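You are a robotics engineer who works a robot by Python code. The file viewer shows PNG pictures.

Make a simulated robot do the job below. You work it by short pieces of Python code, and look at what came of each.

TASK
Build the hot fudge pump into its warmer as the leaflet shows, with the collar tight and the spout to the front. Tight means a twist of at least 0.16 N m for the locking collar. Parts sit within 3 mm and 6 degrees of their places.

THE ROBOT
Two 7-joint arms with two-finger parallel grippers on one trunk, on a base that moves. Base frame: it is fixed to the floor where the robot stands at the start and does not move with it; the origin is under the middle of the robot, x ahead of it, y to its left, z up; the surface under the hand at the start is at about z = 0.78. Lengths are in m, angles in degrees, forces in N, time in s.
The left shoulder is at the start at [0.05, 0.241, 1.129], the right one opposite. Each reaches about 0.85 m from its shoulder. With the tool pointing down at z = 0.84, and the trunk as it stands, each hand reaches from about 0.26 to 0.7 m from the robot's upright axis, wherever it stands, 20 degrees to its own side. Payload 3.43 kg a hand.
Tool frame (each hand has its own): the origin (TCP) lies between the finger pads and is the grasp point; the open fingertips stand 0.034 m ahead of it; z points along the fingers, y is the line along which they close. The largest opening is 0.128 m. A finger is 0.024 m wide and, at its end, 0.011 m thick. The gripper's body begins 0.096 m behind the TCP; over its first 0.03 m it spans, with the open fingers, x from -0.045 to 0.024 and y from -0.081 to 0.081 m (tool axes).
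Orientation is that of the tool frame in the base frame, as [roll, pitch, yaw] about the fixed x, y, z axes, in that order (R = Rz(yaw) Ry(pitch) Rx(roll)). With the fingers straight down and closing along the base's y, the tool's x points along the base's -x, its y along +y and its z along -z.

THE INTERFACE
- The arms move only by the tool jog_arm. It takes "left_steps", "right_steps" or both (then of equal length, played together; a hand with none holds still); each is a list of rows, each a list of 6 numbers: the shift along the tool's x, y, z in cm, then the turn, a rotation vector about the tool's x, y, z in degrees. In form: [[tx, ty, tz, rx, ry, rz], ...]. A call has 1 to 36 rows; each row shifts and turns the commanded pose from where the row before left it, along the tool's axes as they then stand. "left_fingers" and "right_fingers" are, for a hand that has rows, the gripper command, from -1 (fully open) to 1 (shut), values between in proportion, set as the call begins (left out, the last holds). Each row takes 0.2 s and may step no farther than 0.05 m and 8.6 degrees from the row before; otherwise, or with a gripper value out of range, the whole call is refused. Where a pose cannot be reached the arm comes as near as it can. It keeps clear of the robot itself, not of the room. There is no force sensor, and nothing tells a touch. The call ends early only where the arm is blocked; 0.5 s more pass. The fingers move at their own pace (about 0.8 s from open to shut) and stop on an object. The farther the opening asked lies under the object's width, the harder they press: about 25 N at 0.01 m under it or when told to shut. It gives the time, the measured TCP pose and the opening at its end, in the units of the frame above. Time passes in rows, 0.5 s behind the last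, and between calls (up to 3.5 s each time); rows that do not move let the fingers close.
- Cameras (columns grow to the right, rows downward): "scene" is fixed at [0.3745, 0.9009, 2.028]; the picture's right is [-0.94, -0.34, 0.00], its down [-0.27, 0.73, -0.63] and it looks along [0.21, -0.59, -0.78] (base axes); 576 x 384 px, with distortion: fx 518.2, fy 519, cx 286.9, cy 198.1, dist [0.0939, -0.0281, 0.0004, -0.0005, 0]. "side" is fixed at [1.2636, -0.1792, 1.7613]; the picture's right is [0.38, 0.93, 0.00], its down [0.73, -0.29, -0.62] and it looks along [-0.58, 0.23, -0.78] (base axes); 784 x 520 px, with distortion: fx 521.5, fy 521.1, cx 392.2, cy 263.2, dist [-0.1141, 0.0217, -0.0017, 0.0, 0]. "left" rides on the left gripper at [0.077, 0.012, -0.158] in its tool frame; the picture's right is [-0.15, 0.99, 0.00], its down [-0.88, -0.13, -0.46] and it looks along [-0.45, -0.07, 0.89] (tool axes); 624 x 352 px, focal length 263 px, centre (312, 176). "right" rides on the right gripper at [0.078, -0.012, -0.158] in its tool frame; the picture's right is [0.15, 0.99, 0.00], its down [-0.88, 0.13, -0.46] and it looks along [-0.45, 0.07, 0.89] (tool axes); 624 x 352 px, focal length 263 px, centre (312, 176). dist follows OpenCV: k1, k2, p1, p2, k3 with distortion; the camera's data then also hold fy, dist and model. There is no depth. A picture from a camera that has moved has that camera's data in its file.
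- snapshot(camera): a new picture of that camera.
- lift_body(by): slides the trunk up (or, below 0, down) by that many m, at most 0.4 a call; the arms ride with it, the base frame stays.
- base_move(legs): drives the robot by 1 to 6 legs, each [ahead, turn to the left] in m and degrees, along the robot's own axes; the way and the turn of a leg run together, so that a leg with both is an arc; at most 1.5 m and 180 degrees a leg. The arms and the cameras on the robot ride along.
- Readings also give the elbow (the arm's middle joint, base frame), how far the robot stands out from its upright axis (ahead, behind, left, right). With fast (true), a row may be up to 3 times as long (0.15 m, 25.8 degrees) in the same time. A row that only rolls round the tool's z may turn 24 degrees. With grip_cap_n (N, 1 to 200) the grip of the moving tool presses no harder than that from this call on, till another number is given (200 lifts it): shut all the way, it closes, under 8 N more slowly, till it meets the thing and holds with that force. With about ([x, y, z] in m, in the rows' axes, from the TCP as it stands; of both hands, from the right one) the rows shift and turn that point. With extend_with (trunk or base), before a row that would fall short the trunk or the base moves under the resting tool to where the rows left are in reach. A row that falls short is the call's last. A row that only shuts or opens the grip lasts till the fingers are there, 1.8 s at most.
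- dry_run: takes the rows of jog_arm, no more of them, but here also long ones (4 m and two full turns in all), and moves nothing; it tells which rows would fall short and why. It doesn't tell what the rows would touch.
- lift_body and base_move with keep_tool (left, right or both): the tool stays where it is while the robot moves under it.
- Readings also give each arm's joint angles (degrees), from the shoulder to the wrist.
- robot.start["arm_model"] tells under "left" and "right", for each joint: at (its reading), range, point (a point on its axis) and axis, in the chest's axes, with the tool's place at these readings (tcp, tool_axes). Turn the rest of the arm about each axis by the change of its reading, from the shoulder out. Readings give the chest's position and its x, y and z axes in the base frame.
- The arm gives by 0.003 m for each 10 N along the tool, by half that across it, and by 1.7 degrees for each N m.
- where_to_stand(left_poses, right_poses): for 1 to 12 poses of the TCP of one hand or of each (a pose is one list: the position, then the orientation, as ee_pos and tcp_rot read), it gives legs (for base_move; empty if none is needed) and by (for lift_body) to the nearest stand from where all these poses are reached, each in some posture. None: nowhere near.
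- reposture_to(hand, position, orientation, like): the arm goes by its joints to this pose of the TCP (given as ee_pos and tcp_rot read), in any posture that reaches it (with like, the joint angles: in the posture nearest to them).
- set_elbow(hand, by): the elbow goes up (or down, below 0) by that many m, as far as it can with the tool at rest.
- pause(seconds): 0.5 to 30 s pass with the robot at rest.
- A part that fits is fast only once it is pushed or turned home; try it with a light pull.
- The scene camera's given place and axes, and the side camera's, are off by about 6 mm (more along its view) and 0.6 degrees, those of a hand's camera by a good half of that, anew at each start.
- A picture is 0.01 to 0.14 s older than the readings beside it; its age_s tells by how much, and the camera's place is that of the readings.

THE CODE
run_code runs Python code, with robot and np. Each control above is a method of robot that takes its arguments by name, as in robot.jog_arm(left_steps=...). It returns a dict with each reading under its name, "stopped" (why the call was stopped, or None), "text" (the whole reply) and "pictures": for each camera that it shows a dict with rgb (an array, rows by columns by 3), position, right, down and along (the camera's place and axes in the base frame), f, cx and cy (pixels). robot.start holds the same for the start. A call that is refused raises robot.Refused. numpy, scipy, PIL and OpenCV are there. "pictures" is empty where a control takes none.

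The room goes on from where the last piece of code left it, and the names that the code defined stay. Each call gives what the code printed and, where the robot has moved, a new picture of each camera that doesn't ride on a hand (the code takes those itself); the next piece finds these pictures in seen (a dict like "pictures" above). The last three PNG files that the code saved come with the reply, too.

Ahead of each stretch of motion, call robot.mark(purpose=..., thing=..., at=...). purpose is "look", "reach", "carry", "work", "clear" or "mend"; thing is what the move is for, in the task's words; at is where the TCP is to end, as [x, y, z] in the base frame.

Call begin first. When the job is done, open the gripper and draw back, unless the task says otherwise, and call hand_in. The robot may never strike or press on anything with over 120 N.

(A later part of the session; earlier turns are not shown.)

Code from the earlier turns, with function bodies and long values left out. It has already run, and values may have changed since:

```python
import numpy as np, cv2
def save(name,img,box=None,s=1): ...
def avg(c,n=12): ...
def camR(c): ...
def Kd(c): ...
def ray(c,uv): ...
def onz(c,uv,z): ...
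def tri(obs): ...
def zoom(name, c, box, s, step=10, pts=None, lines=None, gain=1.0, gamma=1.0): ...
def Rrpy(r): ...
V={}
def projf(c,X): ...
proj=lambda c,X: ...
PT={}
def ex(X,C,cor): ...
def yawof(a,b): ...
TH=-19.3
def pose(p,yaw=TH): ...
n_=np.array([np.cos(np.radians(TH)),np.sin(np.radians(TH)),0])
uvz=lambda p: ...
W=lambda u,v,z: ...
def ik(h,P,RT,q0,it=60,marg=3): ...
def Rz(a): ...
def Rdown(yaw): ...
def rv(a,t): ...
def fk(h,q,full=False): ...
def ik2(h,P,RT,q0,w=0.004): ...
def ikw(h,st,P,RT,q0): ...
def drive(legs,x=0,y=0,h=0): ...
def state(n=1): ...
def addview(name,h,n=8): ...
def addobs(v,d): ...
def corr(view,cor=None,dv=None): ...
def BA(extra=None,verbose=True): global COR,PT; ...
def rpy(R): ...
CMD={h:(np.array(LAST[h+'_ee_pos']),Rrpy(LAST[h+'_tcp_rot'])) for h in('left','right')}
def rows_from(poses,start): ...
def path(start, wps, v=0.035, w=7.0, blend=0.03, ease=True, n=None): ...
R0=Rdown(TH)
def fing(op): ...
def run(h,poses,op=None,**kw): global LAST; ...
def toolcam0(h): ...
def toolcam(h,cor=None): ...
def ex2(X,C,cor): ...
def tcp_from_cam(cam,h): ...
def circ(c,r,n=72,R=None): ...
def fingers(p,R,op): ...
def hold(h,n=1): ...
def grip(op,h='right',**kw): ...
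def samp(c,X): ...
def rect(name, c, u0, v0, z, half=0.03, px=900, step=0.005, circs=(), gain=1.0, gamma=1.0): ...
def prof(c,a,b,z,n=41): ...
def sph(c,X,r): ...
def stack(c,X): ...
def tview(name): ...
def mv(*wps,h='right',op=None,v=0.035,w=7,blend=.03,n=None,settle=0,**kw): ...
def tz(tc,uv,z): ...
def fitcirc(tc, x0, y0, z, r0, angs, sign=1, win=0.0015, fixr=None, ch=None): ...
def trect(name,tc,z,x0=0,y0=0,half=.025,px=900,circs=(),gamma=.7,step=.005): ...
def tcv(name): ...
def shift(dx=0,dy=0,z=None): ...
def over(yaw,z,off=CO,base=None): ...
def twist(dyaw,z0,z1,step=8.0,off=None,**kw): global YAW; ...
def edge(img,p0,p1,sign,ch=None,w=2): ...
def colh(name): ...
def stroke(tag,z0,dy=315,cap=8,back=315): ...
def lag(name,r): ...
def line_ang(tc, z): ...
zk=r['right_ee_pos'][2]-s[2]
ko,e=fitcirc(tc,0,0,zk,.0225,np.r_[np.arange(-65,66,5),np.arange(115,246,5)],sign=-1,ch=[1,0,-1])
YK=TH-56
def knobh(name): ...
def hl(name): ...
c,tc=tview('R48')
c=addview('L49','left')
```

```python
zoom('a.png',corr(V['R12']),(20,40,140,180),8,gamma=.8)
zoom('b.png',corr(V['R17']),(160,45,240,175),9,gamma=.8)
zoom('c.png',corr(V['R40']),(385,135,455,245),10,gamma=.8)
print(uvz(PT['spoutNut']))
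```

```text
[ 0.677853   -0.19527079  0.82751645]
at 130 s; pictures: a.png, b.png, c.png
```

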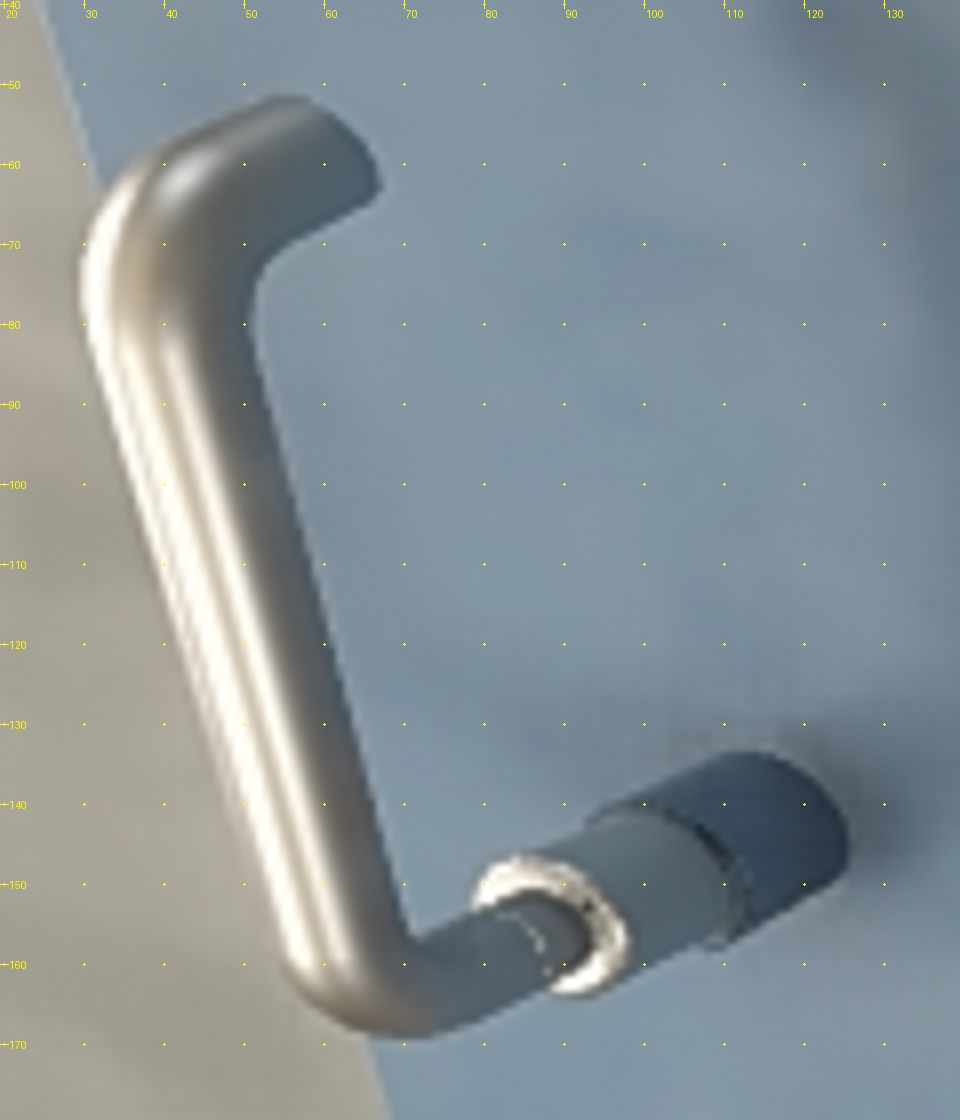

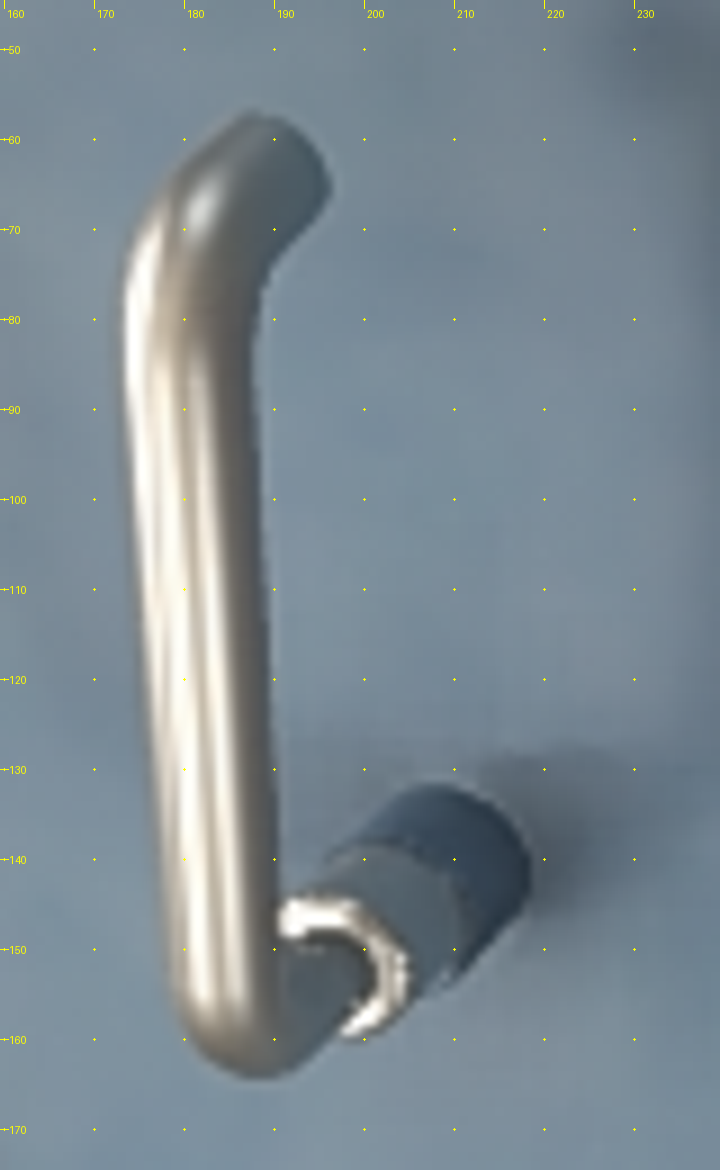

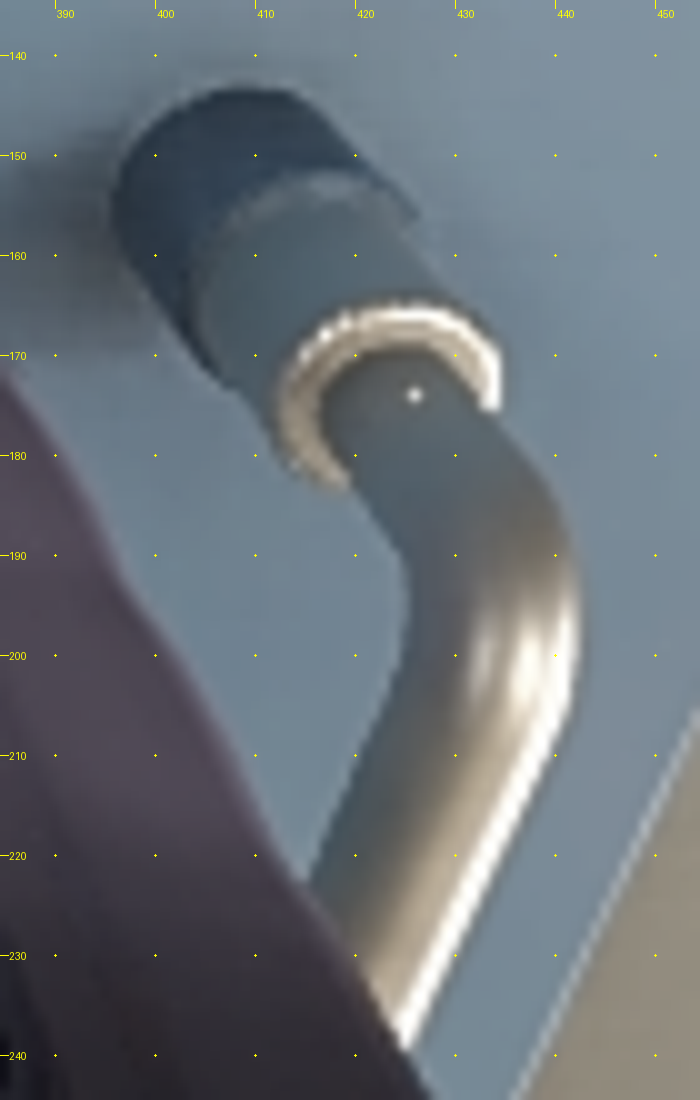

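```python
C12,C17,C40=corr(V['R12']),corr(V['R17']),corr(V['R40'])
X,e=tri([(C12,np.array([88.3,155.3])),(C17,np.array([196,152.3])),(C40,np.array([423.3,174.5]))]); print('sleeve top',uvz(X),e); SL=X
def plane(c,a,b): n=np.cross(ray(c,a),ray(c,b)); n/=np.linalg.norm(n); return n,n@c['position']
pl_=[plane(C12,(41.7,85),(62,150)),plane(C17,(180.6,90),(184.4,150)),plane(C40,(430,210),(421.5,228))]
for u in(.60,.66):
    Aa=np.array([p[0] for p in pl_[:2]]+[n_]); print(u,uvz(np.linalg.solve(Aa,[pl_[0][1],pl_[1][1],u])))
def spout_lines(c,S,yaw,zt,zh=.806):
    d=Rz(yaw)@n_; L=[proj(c,circ(S,.009)),proj(c,circ([S[0],S[1],zh],.01)),proj(c,circ([S[0],S[1],.786],.01))]
    L.append(proj(c,[S,[S[0],S[1],zt],np.array([S[0],S[1],zt])-d*.1,np.array([S[0],S[1],zt-.02])-d*.1])); return L
zt_s=uvz(np.linalg.solve(Aa,[pl_[0][1],pl_[1][1],u]))[2]
zoom('a.png',C12,(20,40,140,180),7,gamma=.8,lines=spout_lines(C12,SL,0,zt_s))
zoom('b.png',C40,(385,135,455,245),8,gamma=.8,lines=spout_lines(C40,SL,0,zt_s))
```

```text
sleeve top [ 0.67658441 -0.19377168  0.8285162 ] [array([0.3, 0.9]), array([-0.1, -0.9]), array([0.1, 0. ])]
0.6 [ 0.6        -0.19261547  0.85623709]
0.66 [ 0.66       -0.19466489  0.85394111]
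at 130 s; pictures: a.png, b.png
```

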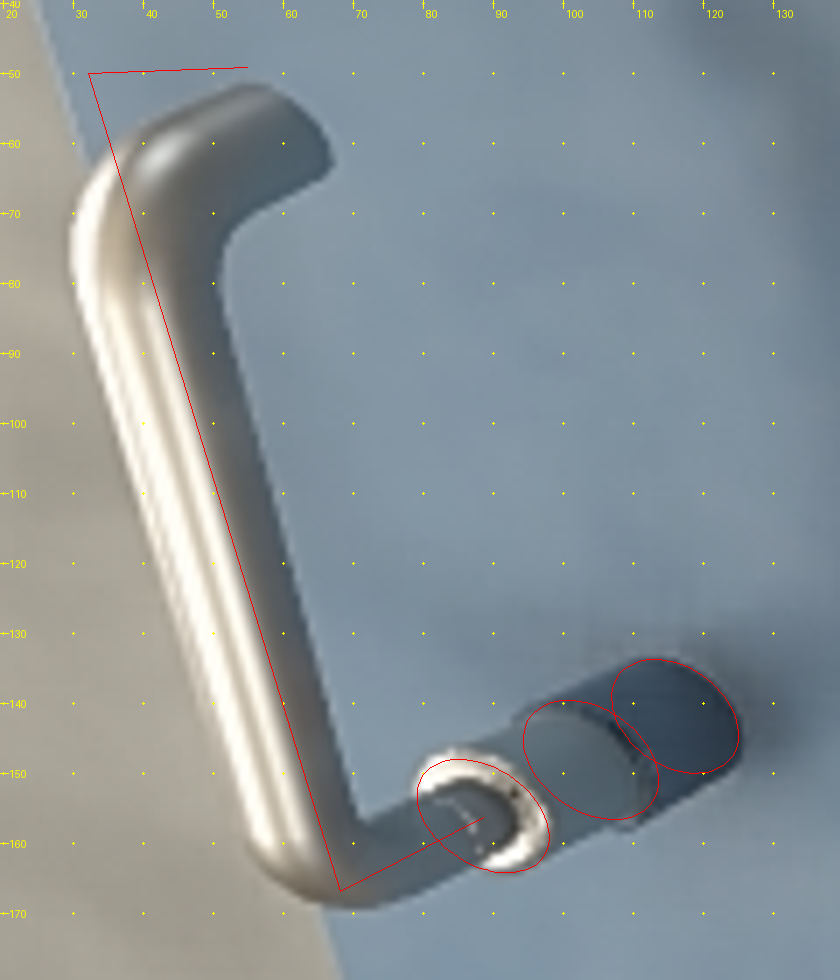

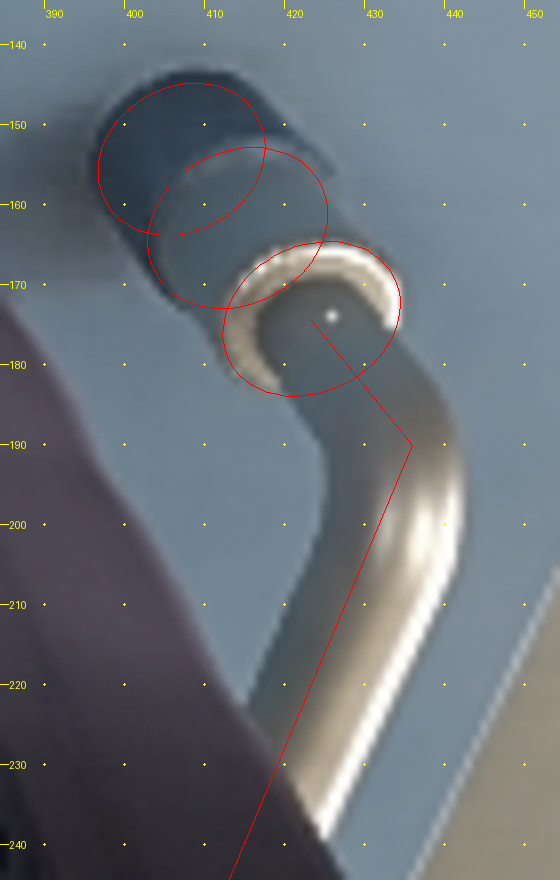

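```python
p=CMD['right'][0]
robot.mark(purpose='clear',thing='knob',at=[float(p[0]),float(p[1]),1.11])
r=grip(0.056)
c=addview('L50','left'); print(hl('L50'))
SP=W(.6772-.004,-.1948,0)
wps=[(np.array([p[0],p[1],1.118]),Rdown(YK+4)),(W(.672,-.02,1.09),Rdown(TH-20)),(np.array([SP[0],SP[1],1.0]),R0),(np.array([SP[0],SP[1],.908]),R0)]
ps=path(CMD['right'],wps,blend=.022); ps+=ps[-1:]
t=robot.dry_run(right_steps=rows_from(ps,CMD['right']))['text']; print(t,len(ps))
if 'every row' in t:
    robot.mark(purpose='reach',thing='spout',at=[float(SP[0]),float(SP[1]),.864])
    r=run('right',ps)
    c,tc=tview('R51'); zt_=r['right_ee_pos'][2]
    trect('a.png',tc,zt_-.855,x0=.04,half=.065,px=1100,gamma=.8)
    trect('b.png',tc,zt_-.828,x0=0,half=.025,px=700,gamma=.8)
    c=addview('L51','left'); zoom('c.png',c,(230,20,390,125),8,gamma=.7); print(hl('L51'))
```

```text
t=131.2 stop=None pos=[0.7351 0.0765 1.0657] uvz=[0.6685 0.3152 1.0657] err(mm)=[-0.  -0.6  0.2] rot err=[ 0.12 -0.07 -0.1 ] op=0.0562 q=[107.6, 6.5, -93.5, 75.4, -72.7, 92.8, -41.5] chest=[0.2639, 0.1074, 1.1875]
[-96.45 -94.95]
every row is in reach 22
t=135.9 stop=None pos=[ 0.57   -0.4082  0.9074] uvz=[ 0.6729 -0.1969  0.9074] err(mm)=[-0.3 -2.1 -0.6] rot err=[-0.   0.  -0.2] op=0.0562 q=[89.5, 90.6, -97.6, 107.9, -92.5, 82.3, -148.7] chest=[0.264, 0.1075, 1.1876]
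cam-cmd [-1.7 -0.4 -0.6]
[-96.43 -94.88]
at 136 s; pictures: scene, side, a.png, b.png, c.png
```

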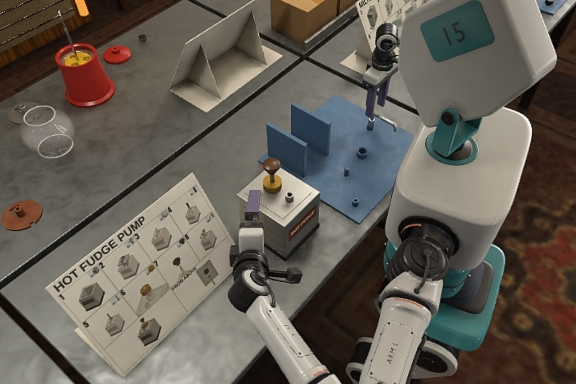

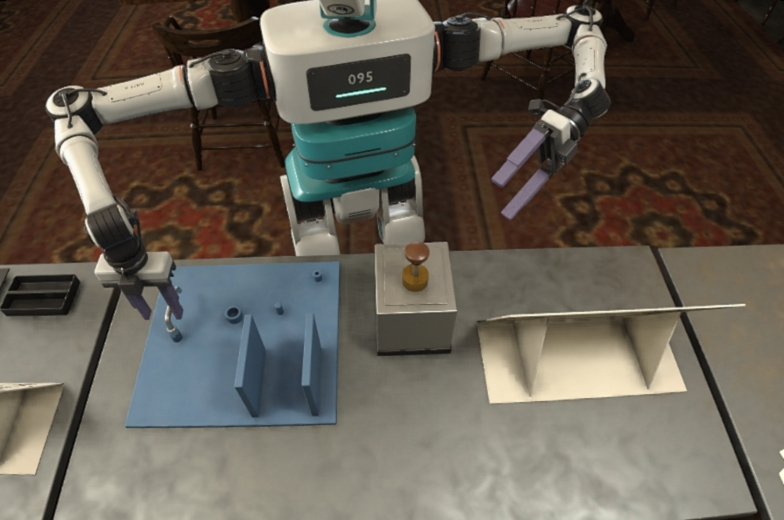

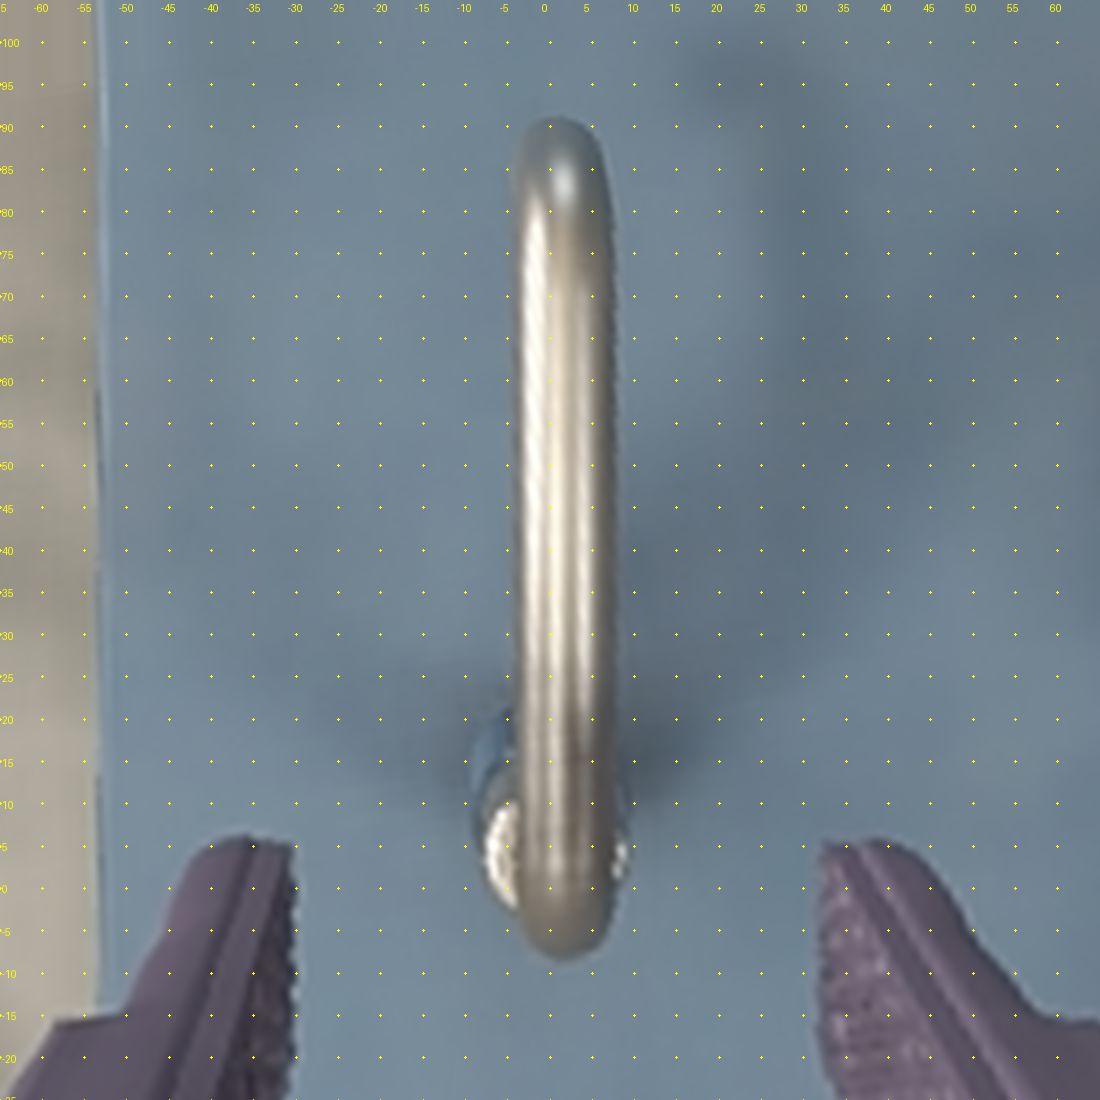

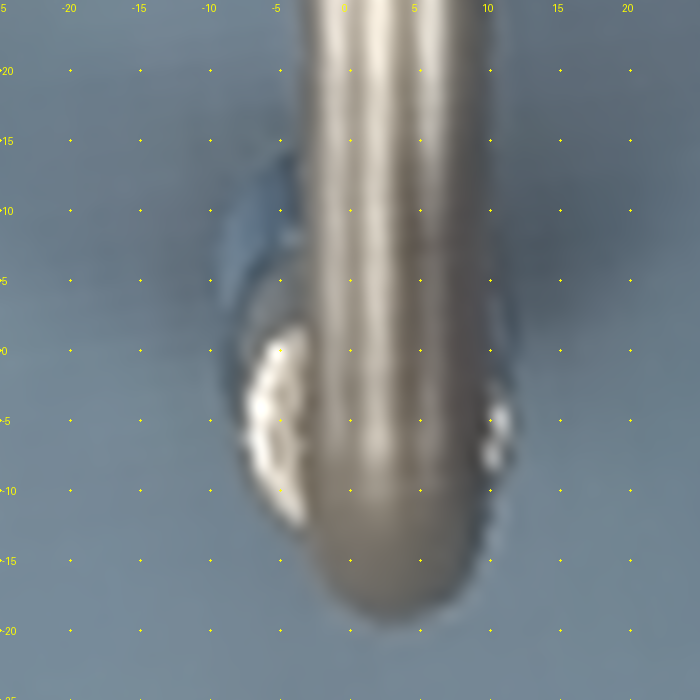

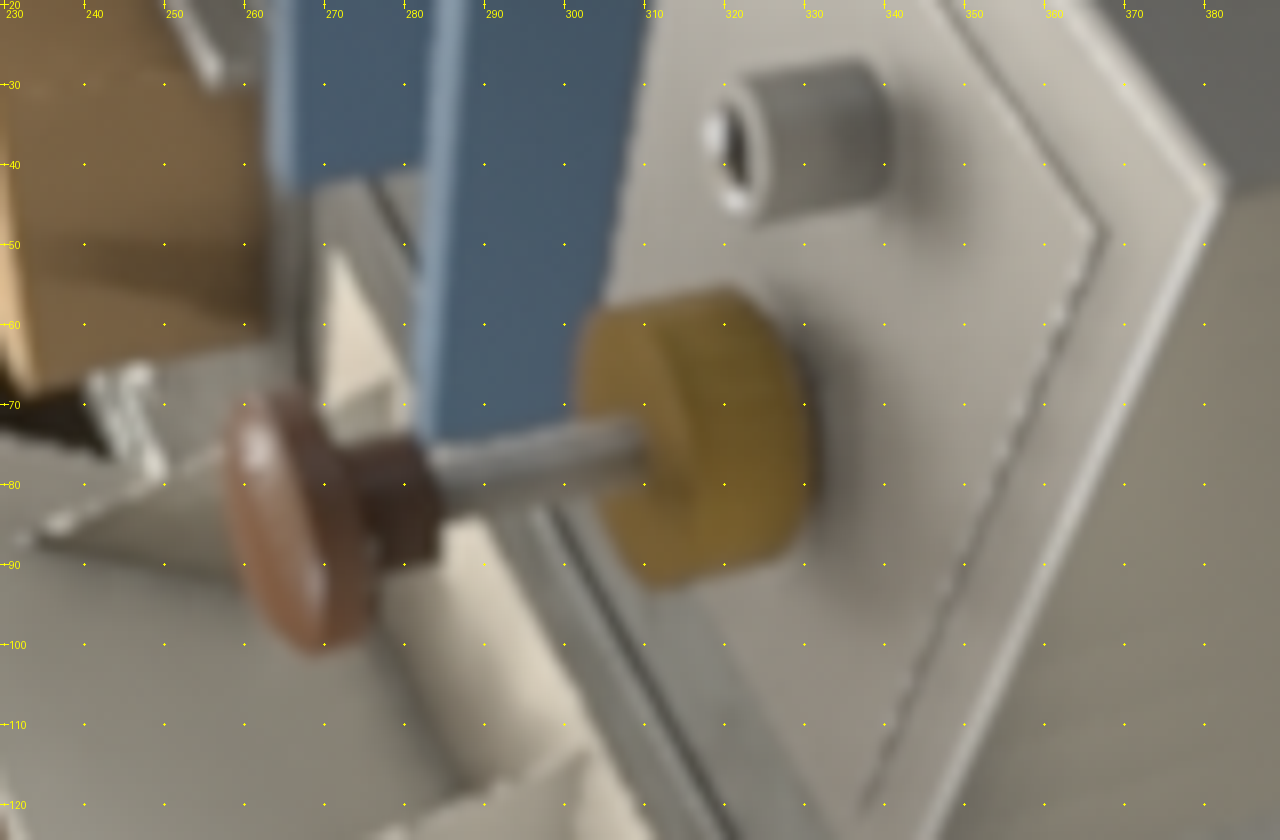

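```python
r=mv(shift(-.0008,.0017,.8652),v=.016,op=0.034,settle=1)
r=grip(0.0)
c,tc=tview('R52'); zg=r['right_ee_pos'][2]
trect('a.png',tc,zg-.855,x0=.04,half=.065,px=900,gamma=.8)
trect('b.png',tc,zg-.807,x0=0,half=.025,px=700,gamma=.6)
```

```text
t=137.3 stop=None pos=[ 0.5722 -0.4041  0.8637] uvz=[ 0.6736 -0.1923  0.8637] err(mm)=[-0.4  0.8 -1.5] rot err=[-0.   0.  -0.2] op=0.0342 q=[84.5, 88.4, -100.6, 106.1, -94.7, 74.7, -147.8] chest=[0.2639, 0.1074, 1.1876]
t=138.0 stop=None pos=[ 0.5721 -0.4044  0.8638] uvz=[ 0.6736 -0.1926  0.8638] err(mm)=[-0.4  0.5 -1.4] rot err=[-0.09  0.03 -0.2 ] op=0.0176 q=[84.5, 88.5, -100.6, 106.2, -94.8, 74.7, -147.8] chest=[0.2639, 0.1074, 1.1876]
cam-cmd [-0.2  1.4 -0.9]
at 138 s; pictures: scene, side, a.png, b.png
```

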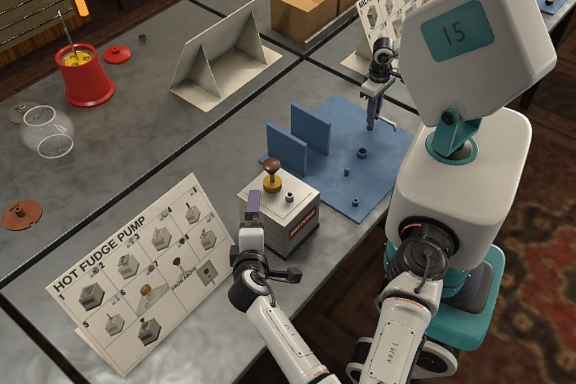

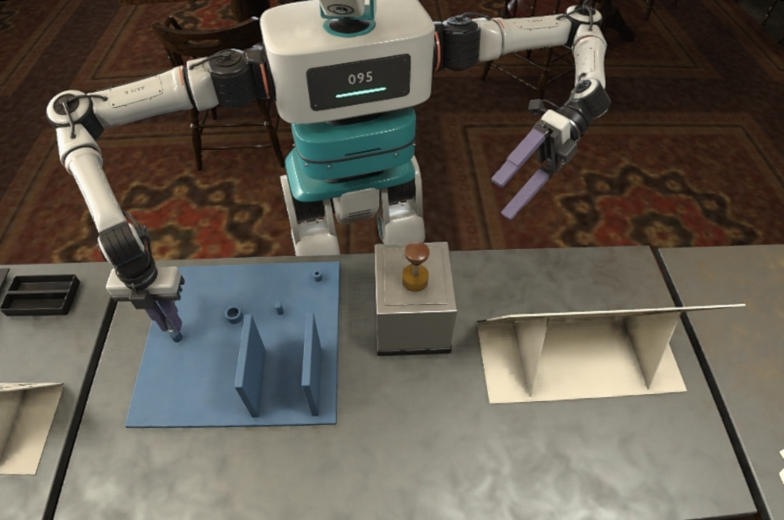

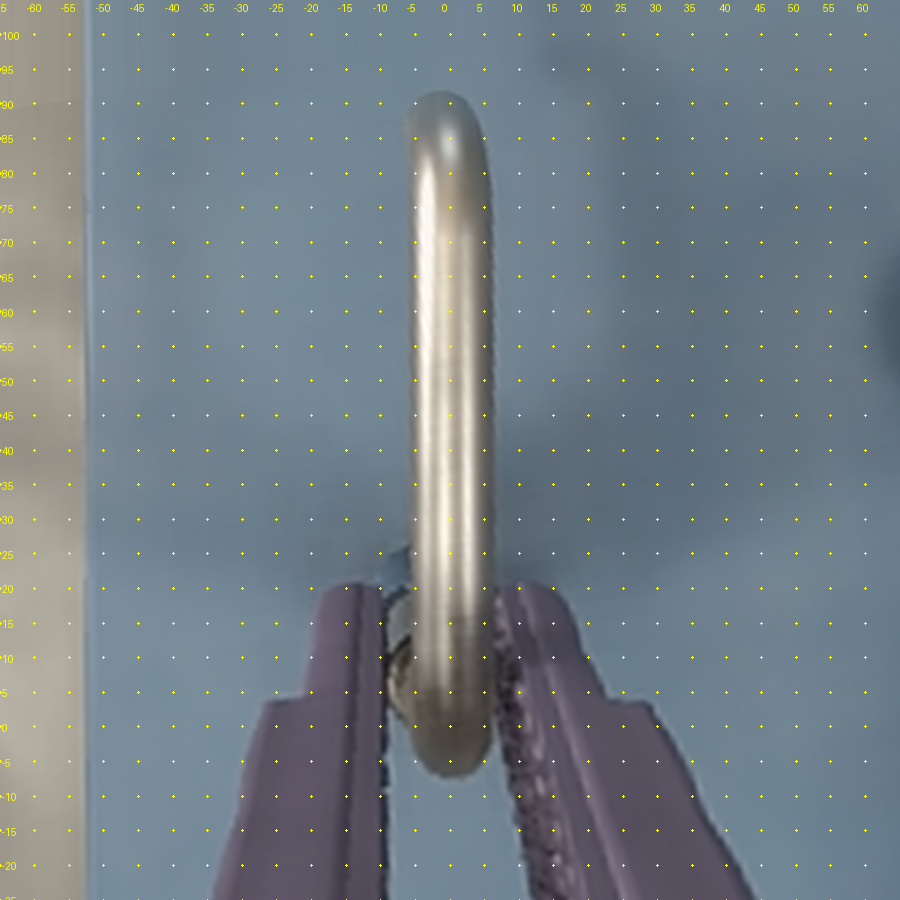

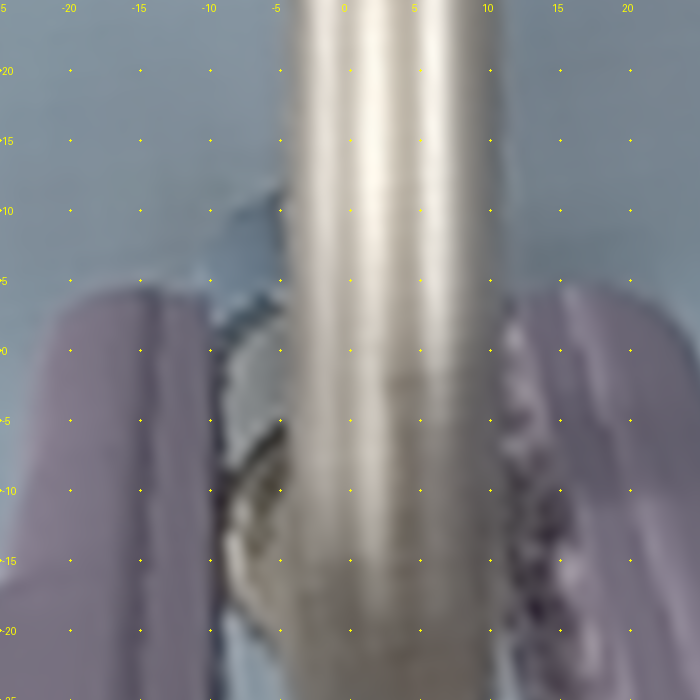

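```python
p=CMD['right'][0]
robot.mark(purpose='mend',thing='spout',at=[float(p[0]),float(p[1]),.85])
r=grip(0.028)
r=mv(shift(-.002,-.0003,.851),n=2)
r=grip(0.0)
c,tc=tview('R53'); zg=r['right_ee_pos'][2]
trect('a.png',tc,zg-.855,x0=.04,half=.065,px=900,gamma=.8)
trect('b.png',tc,zg-.829,x0=0,half=.02,px=700,gamma=.6)
```

```text
t=138.8 stop=None pos=[ 0.5723 -0.4032  0.8638] uvz=[ 0.6734 -0.1914  0.8638] err(mm)=[-0.6  1.7 -1.4] rot err=[-0.09  0.03 -0.2 ] op=0.0275 q=[84.5, 88.5, -100.6, 106.4, -94.9, 74.7, -147.6] chest=[0.2639, 0.1074, 1.1876]
t=139.6 stop=None pos=[ 0.5749 -0.4059  0.8498] uvz=[ 0.6767 -0.1931  0.8498] err(mm)=[ 0.7  0.3 -1.2] rot err=[-0.09  0.03 -0.2 ] op=0.0275 q=[83.0, 87.3, -101.4, 104.6, -95.2, 72.3, -148.0] chest=[0.2639, 0.1074, 1.1876]
t=140.4 stop=None pos=[ 0.5747 -0.4072  0.8514] uvz=[ 0.677  -0.1944  0.8514] err(mm)=[ 1.  -1.   0.4] rot err=[-0.09  0.03 -0.2 ] op=0.0179 q=[83.0, 87.4, -101.3, 104.7, -95.2, 72.4, -148.0] chest=[0.2639, 0.1075, 1.1876]
cam-cmd [ 0.9  0.8 -0.3]
at 140 s; pictures: scene, side, a.png, b.png
```

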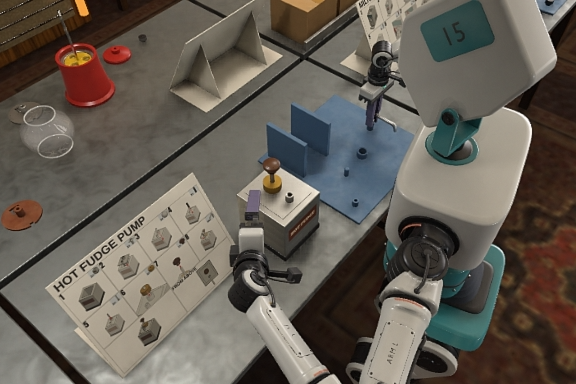

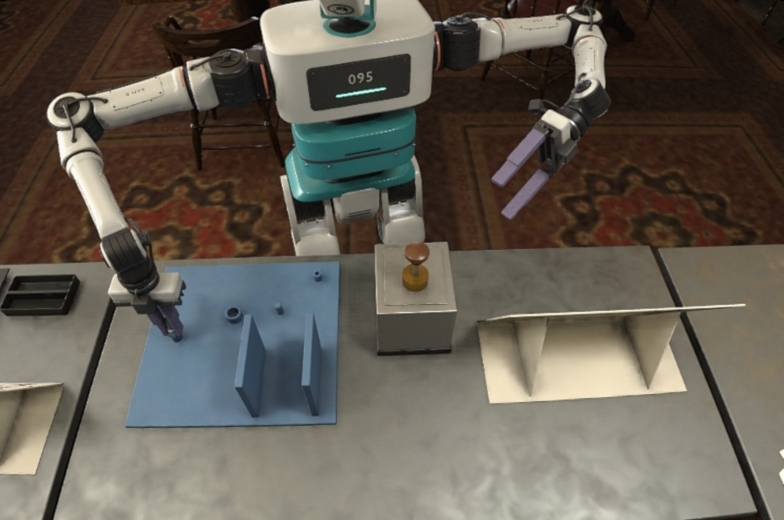

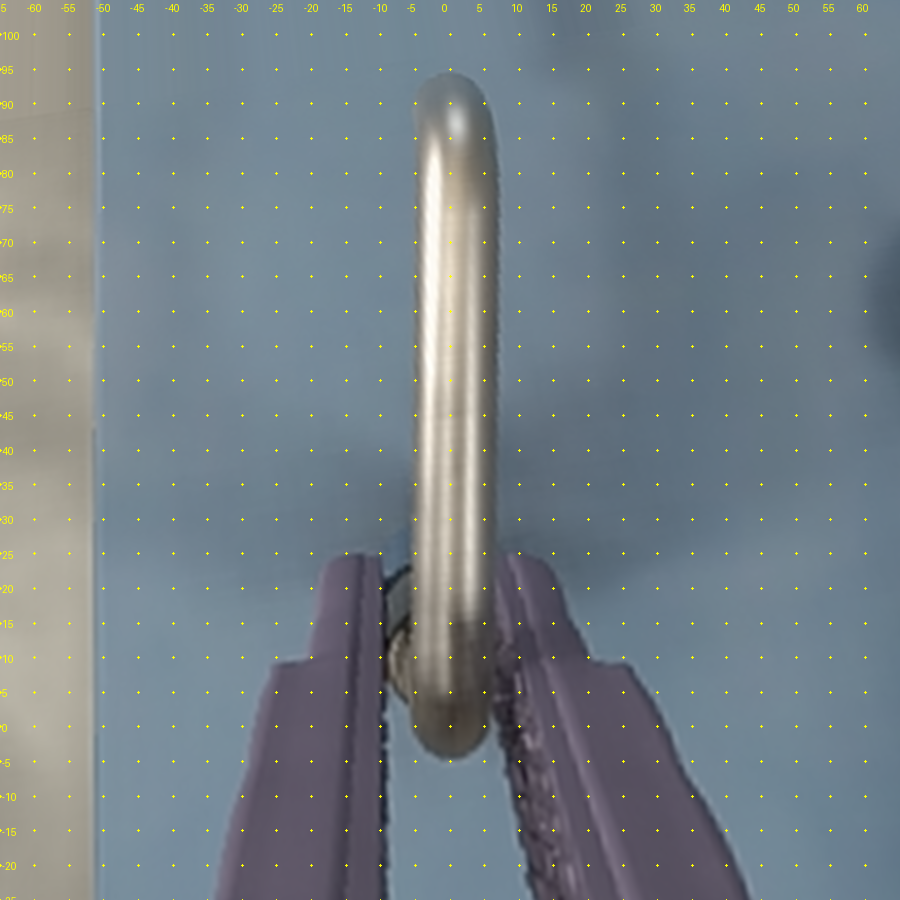

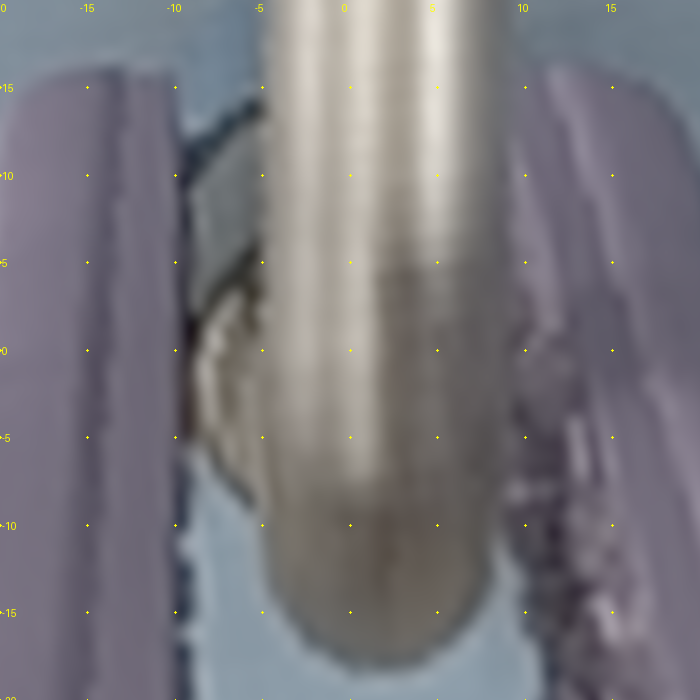

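```python
SK=W(.6072,.3168,0); p=CMD['right'][0]
wps=[(np.array([p[0],p[1],.97]),R0),(W(.61,.10,1.075),R0),(np.array([SK[0],SK[1],1.075]),R0),(np.array([SK[0],SK[1],1.0455]),R0)]
ps=path(CMD['right'],wps,v=.033,blend=.025); ps+=ps[-1:]*2
t=robot.dry_run(right_steps=rows_from(ps,CMD['right']))['text']; print(t,len(ps))
if 'every row' in t:
    robot.mark(purpose='carry',thing='spout',at=[float(SK[0]),float(SK[1]),1.018])
    r=run('right',ps)
    c,tc=tview('R54'); zt_=r['right_ee_pos'][2]
    trect('a.png',tc,zt_-.9735,x0=0,half=.025,px=800,gamma=.7)
    trect('c.png',tc,zt_-.951,x0=0,half=.09,px=900,gamma=.8,step=.01)
    c=addview('L54','left'); zoom('b.png',c,(255,0,355,75),13,gamma=.7)
```

```text
every row is in reach 25
t=145.5 stop=None pos=[0.6766 0.0982 1.0449] uvz=[0.6061 0.3163 1.0449] err(mm)=[-1.1 -0.5 -0.6] rot err=[ 0.  -0.  -0.1] op=0.0179 q=[102.6, 7.4, -87.5, 88.8, -77.6, 94.4, -84.0] chest=[0.2634, 0.1071, 1.1862]
cam-cmd [-0.6  0.  -0.4]
at 146 s; pictures: scene, side, a.png, c.png, b.png
```

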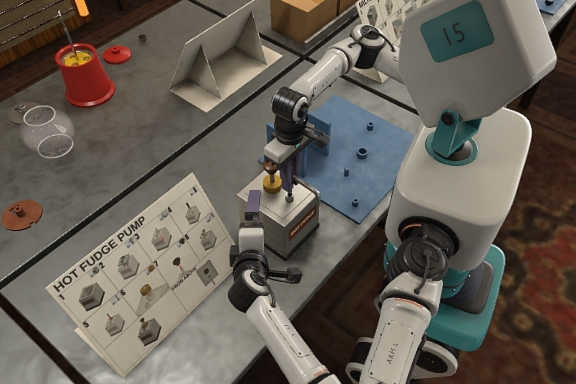

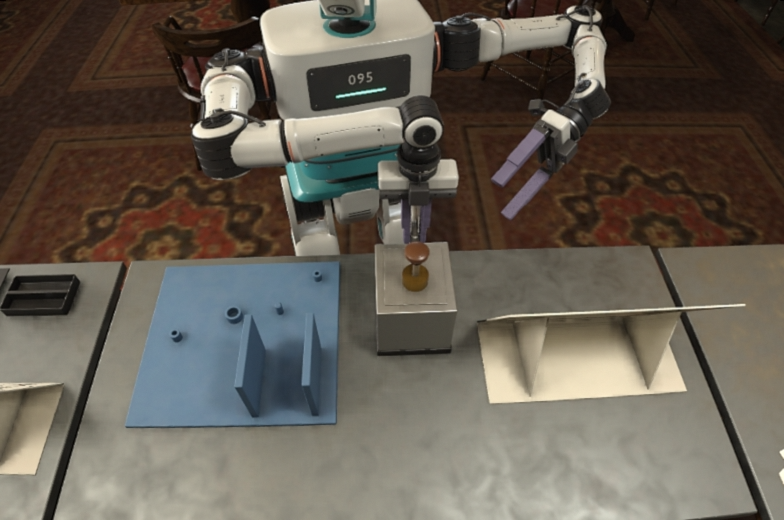

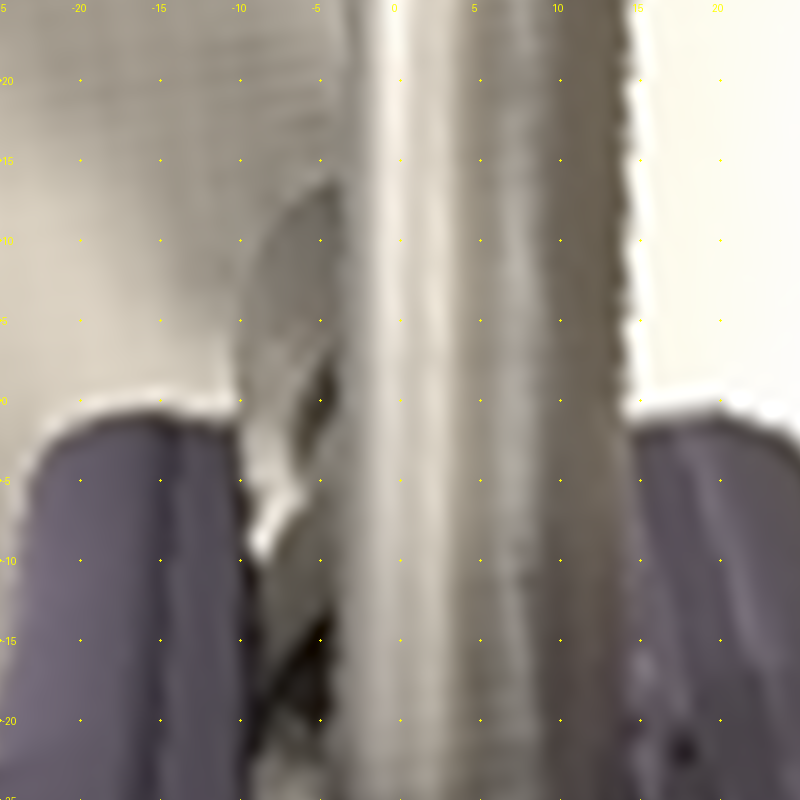

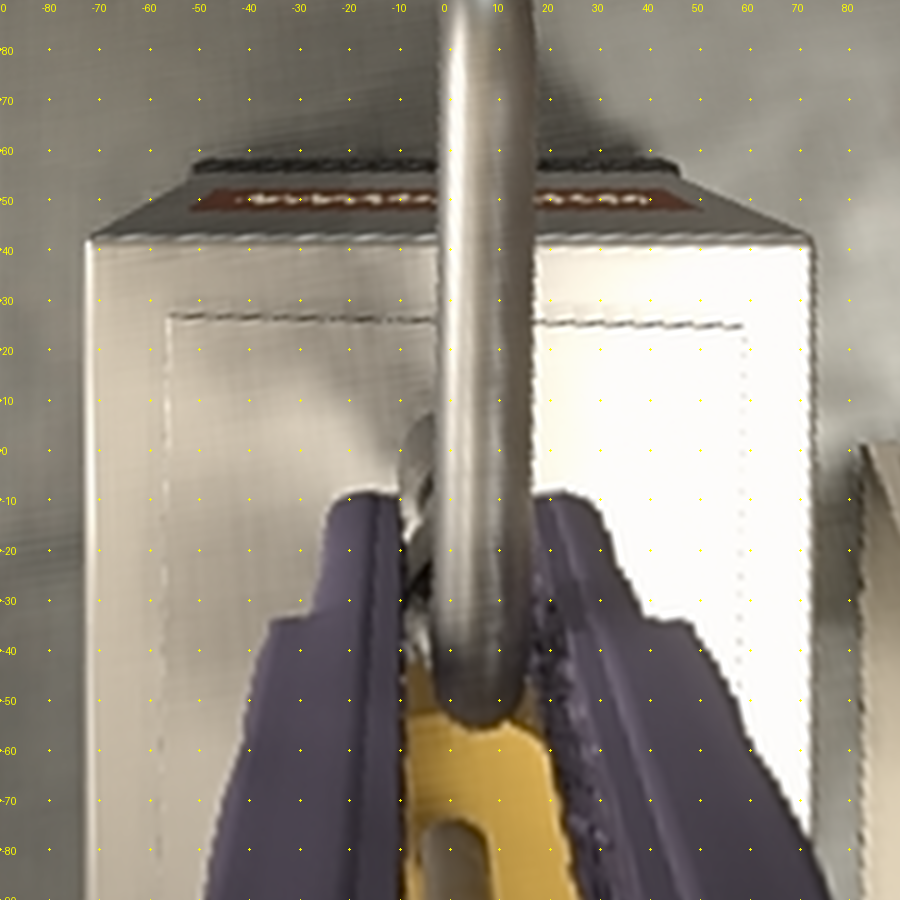

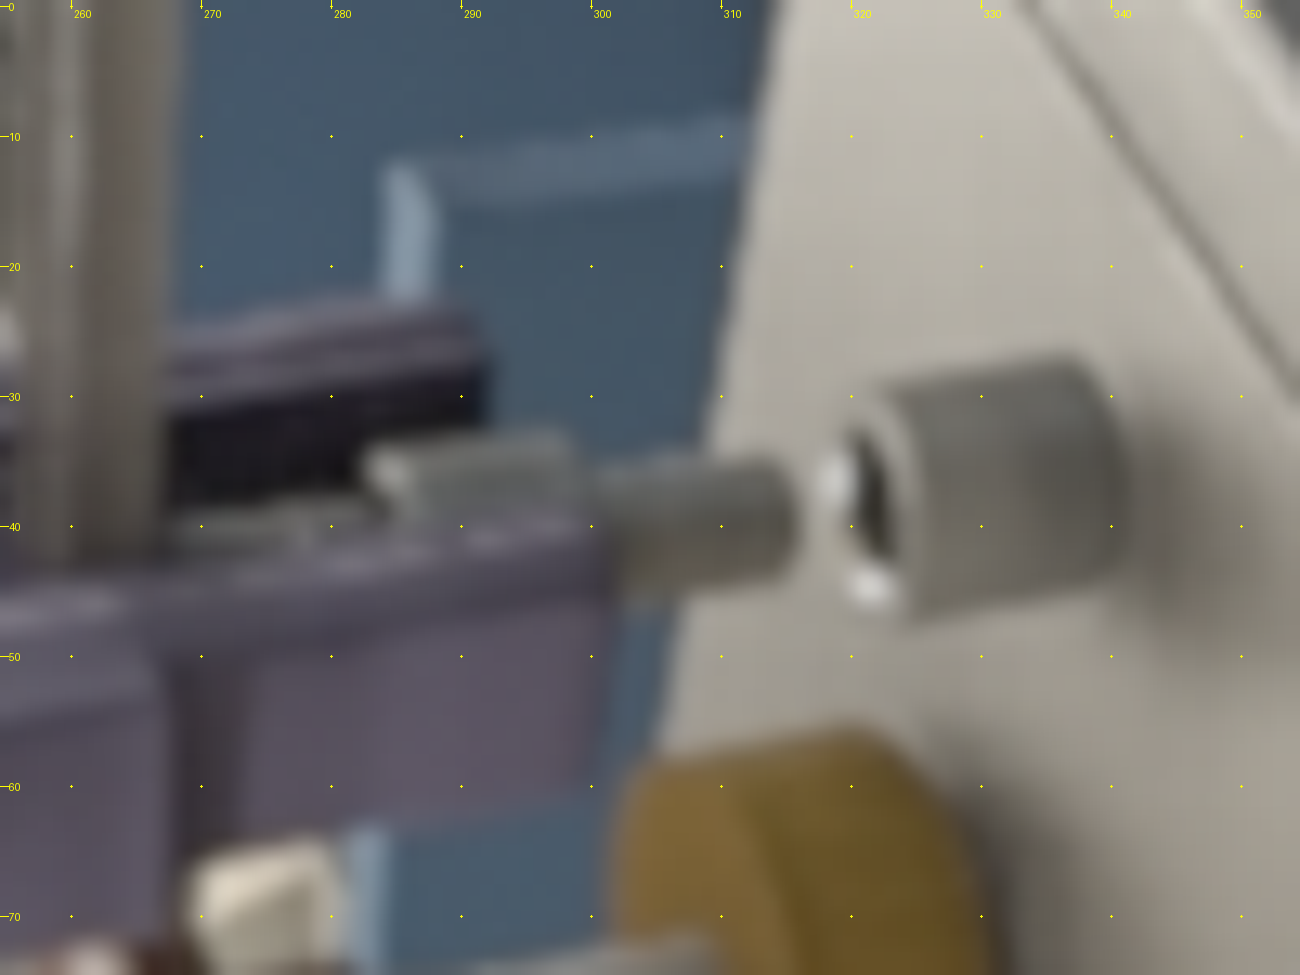

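```python
dx,dy=-.0005,.00065
P1=shift(dx,dy,1.041); P2=shift(dx,dy,1.029)
r=run('right',path(CMD['right'],[(P1,R0)],n=1)+path((P1,R0),[(P2,R0)],n=4))
c,tc=tview('R55'); trect('a.png',tc,zg-.855,x0=.04,half=.065,px=700,gamma=.8)
c=addview('L55','left'); zoom('b.png',c,(255,0,355,75),11,gamma=.7)
```

```text
t=146.8 stop=None pos=[0.6769 0.0987 1.0279] uvz=[0.6062 0.3169 1.0279] err(mm)=[-1.5 -0.6 -1.1] rot err=[-0.13 -0.06 -0.2 ] op=0.0179 q=[101.0, 7.4, -88.7, 89.4, -79.0, 92.9, -83.8] chest=[0.2634, 0.1072, 1.1862]
cam-cmd [-1.6  0.3 -0.8]
at 147 s; pictures: scene, side, a.png, b.png
```

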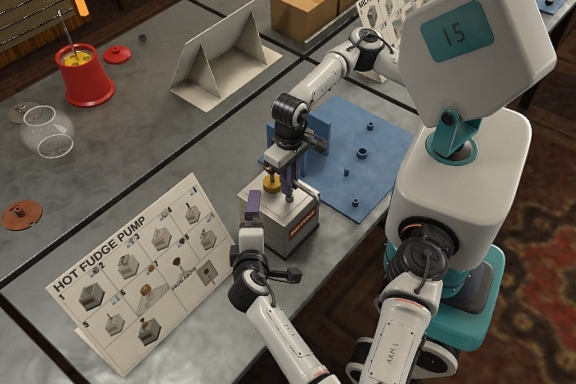

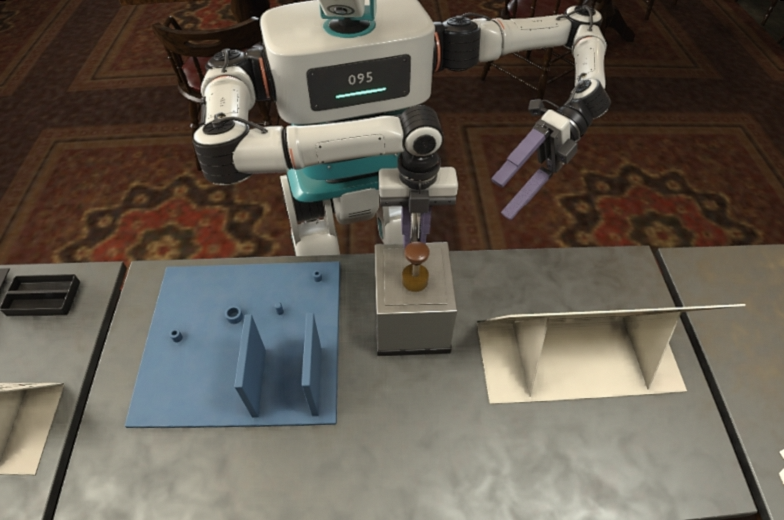

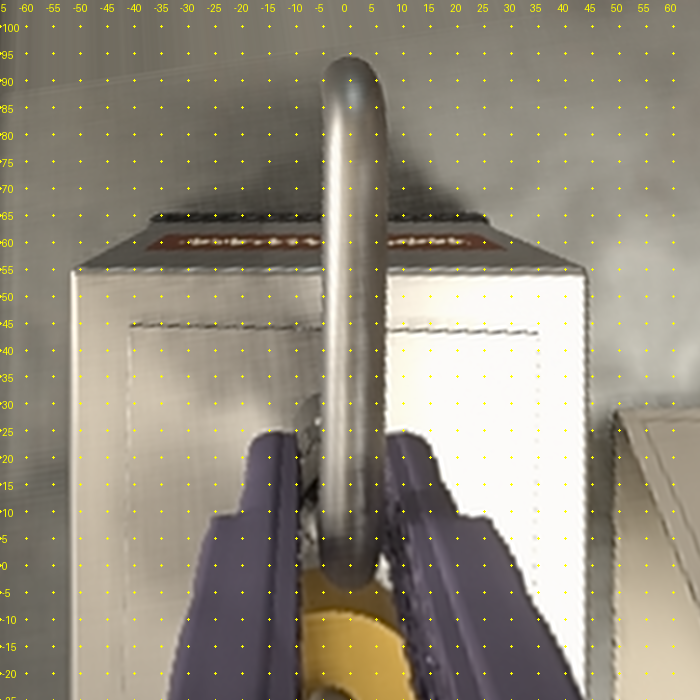

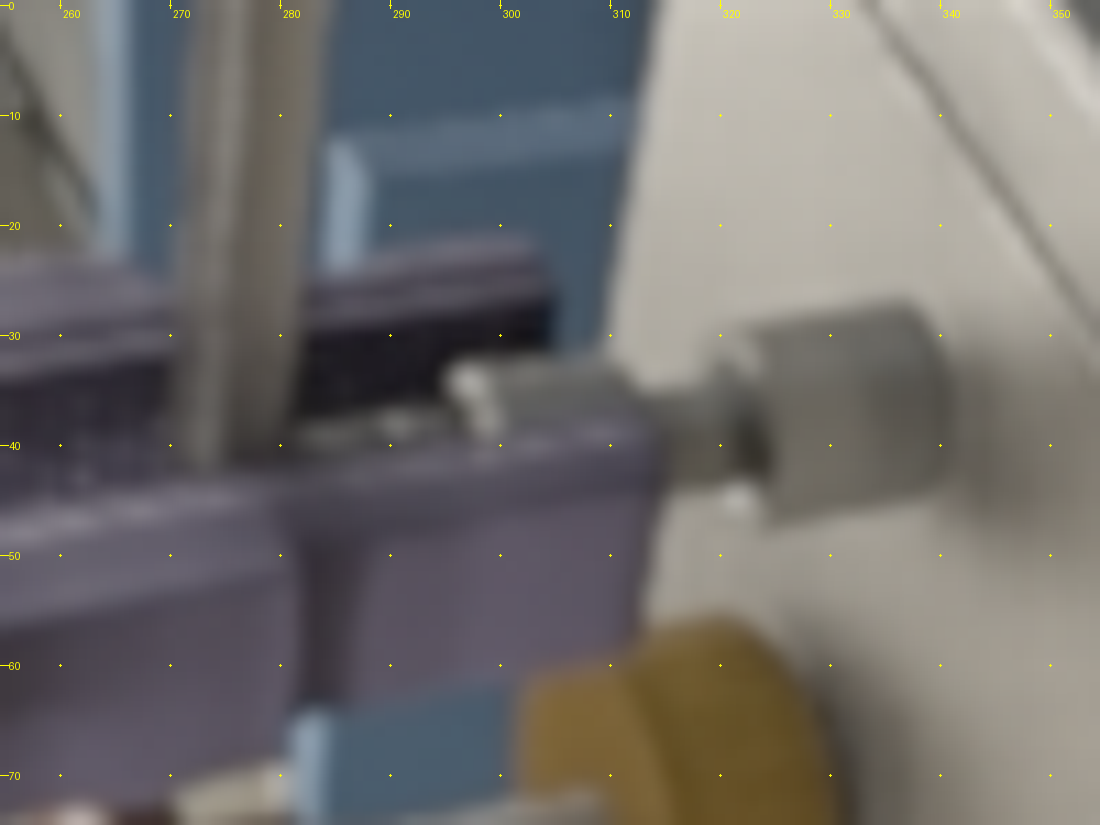

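```python
robot.mark(purpose='work',thing='spout',at=[float(SK[0]),float(SK[1]),1.016])
r=mv(shift(-.0003,0,1.011),n=6)
c,tc=tview('R56'); trect('a.png',tc,zg-.855,x0=.04,half=.065,px=700,gamma=.8)
c=addview('L56','left'); zoom('b.png',c,(255,0,355,75),11,gamma=.7)
```

```text
t=148.2 stop=None pos=[0.6781 0.0971 1.0146] uvz=[0.6079 0.3158 1.0146] err(mm)=[-0.1 -1.7  3.6] rot err=[-0.   0.  -0.2] op=0.0179 q=[99.6, 7.6, -89.6, 89.9, -80.3, 91.6, -83.7] chest=[0.2629, 0.107, 1.1864]
cam-cmd [0.3 0.3 2.5]
at 148 s; pictures: scene, side, a.png, b.png
```

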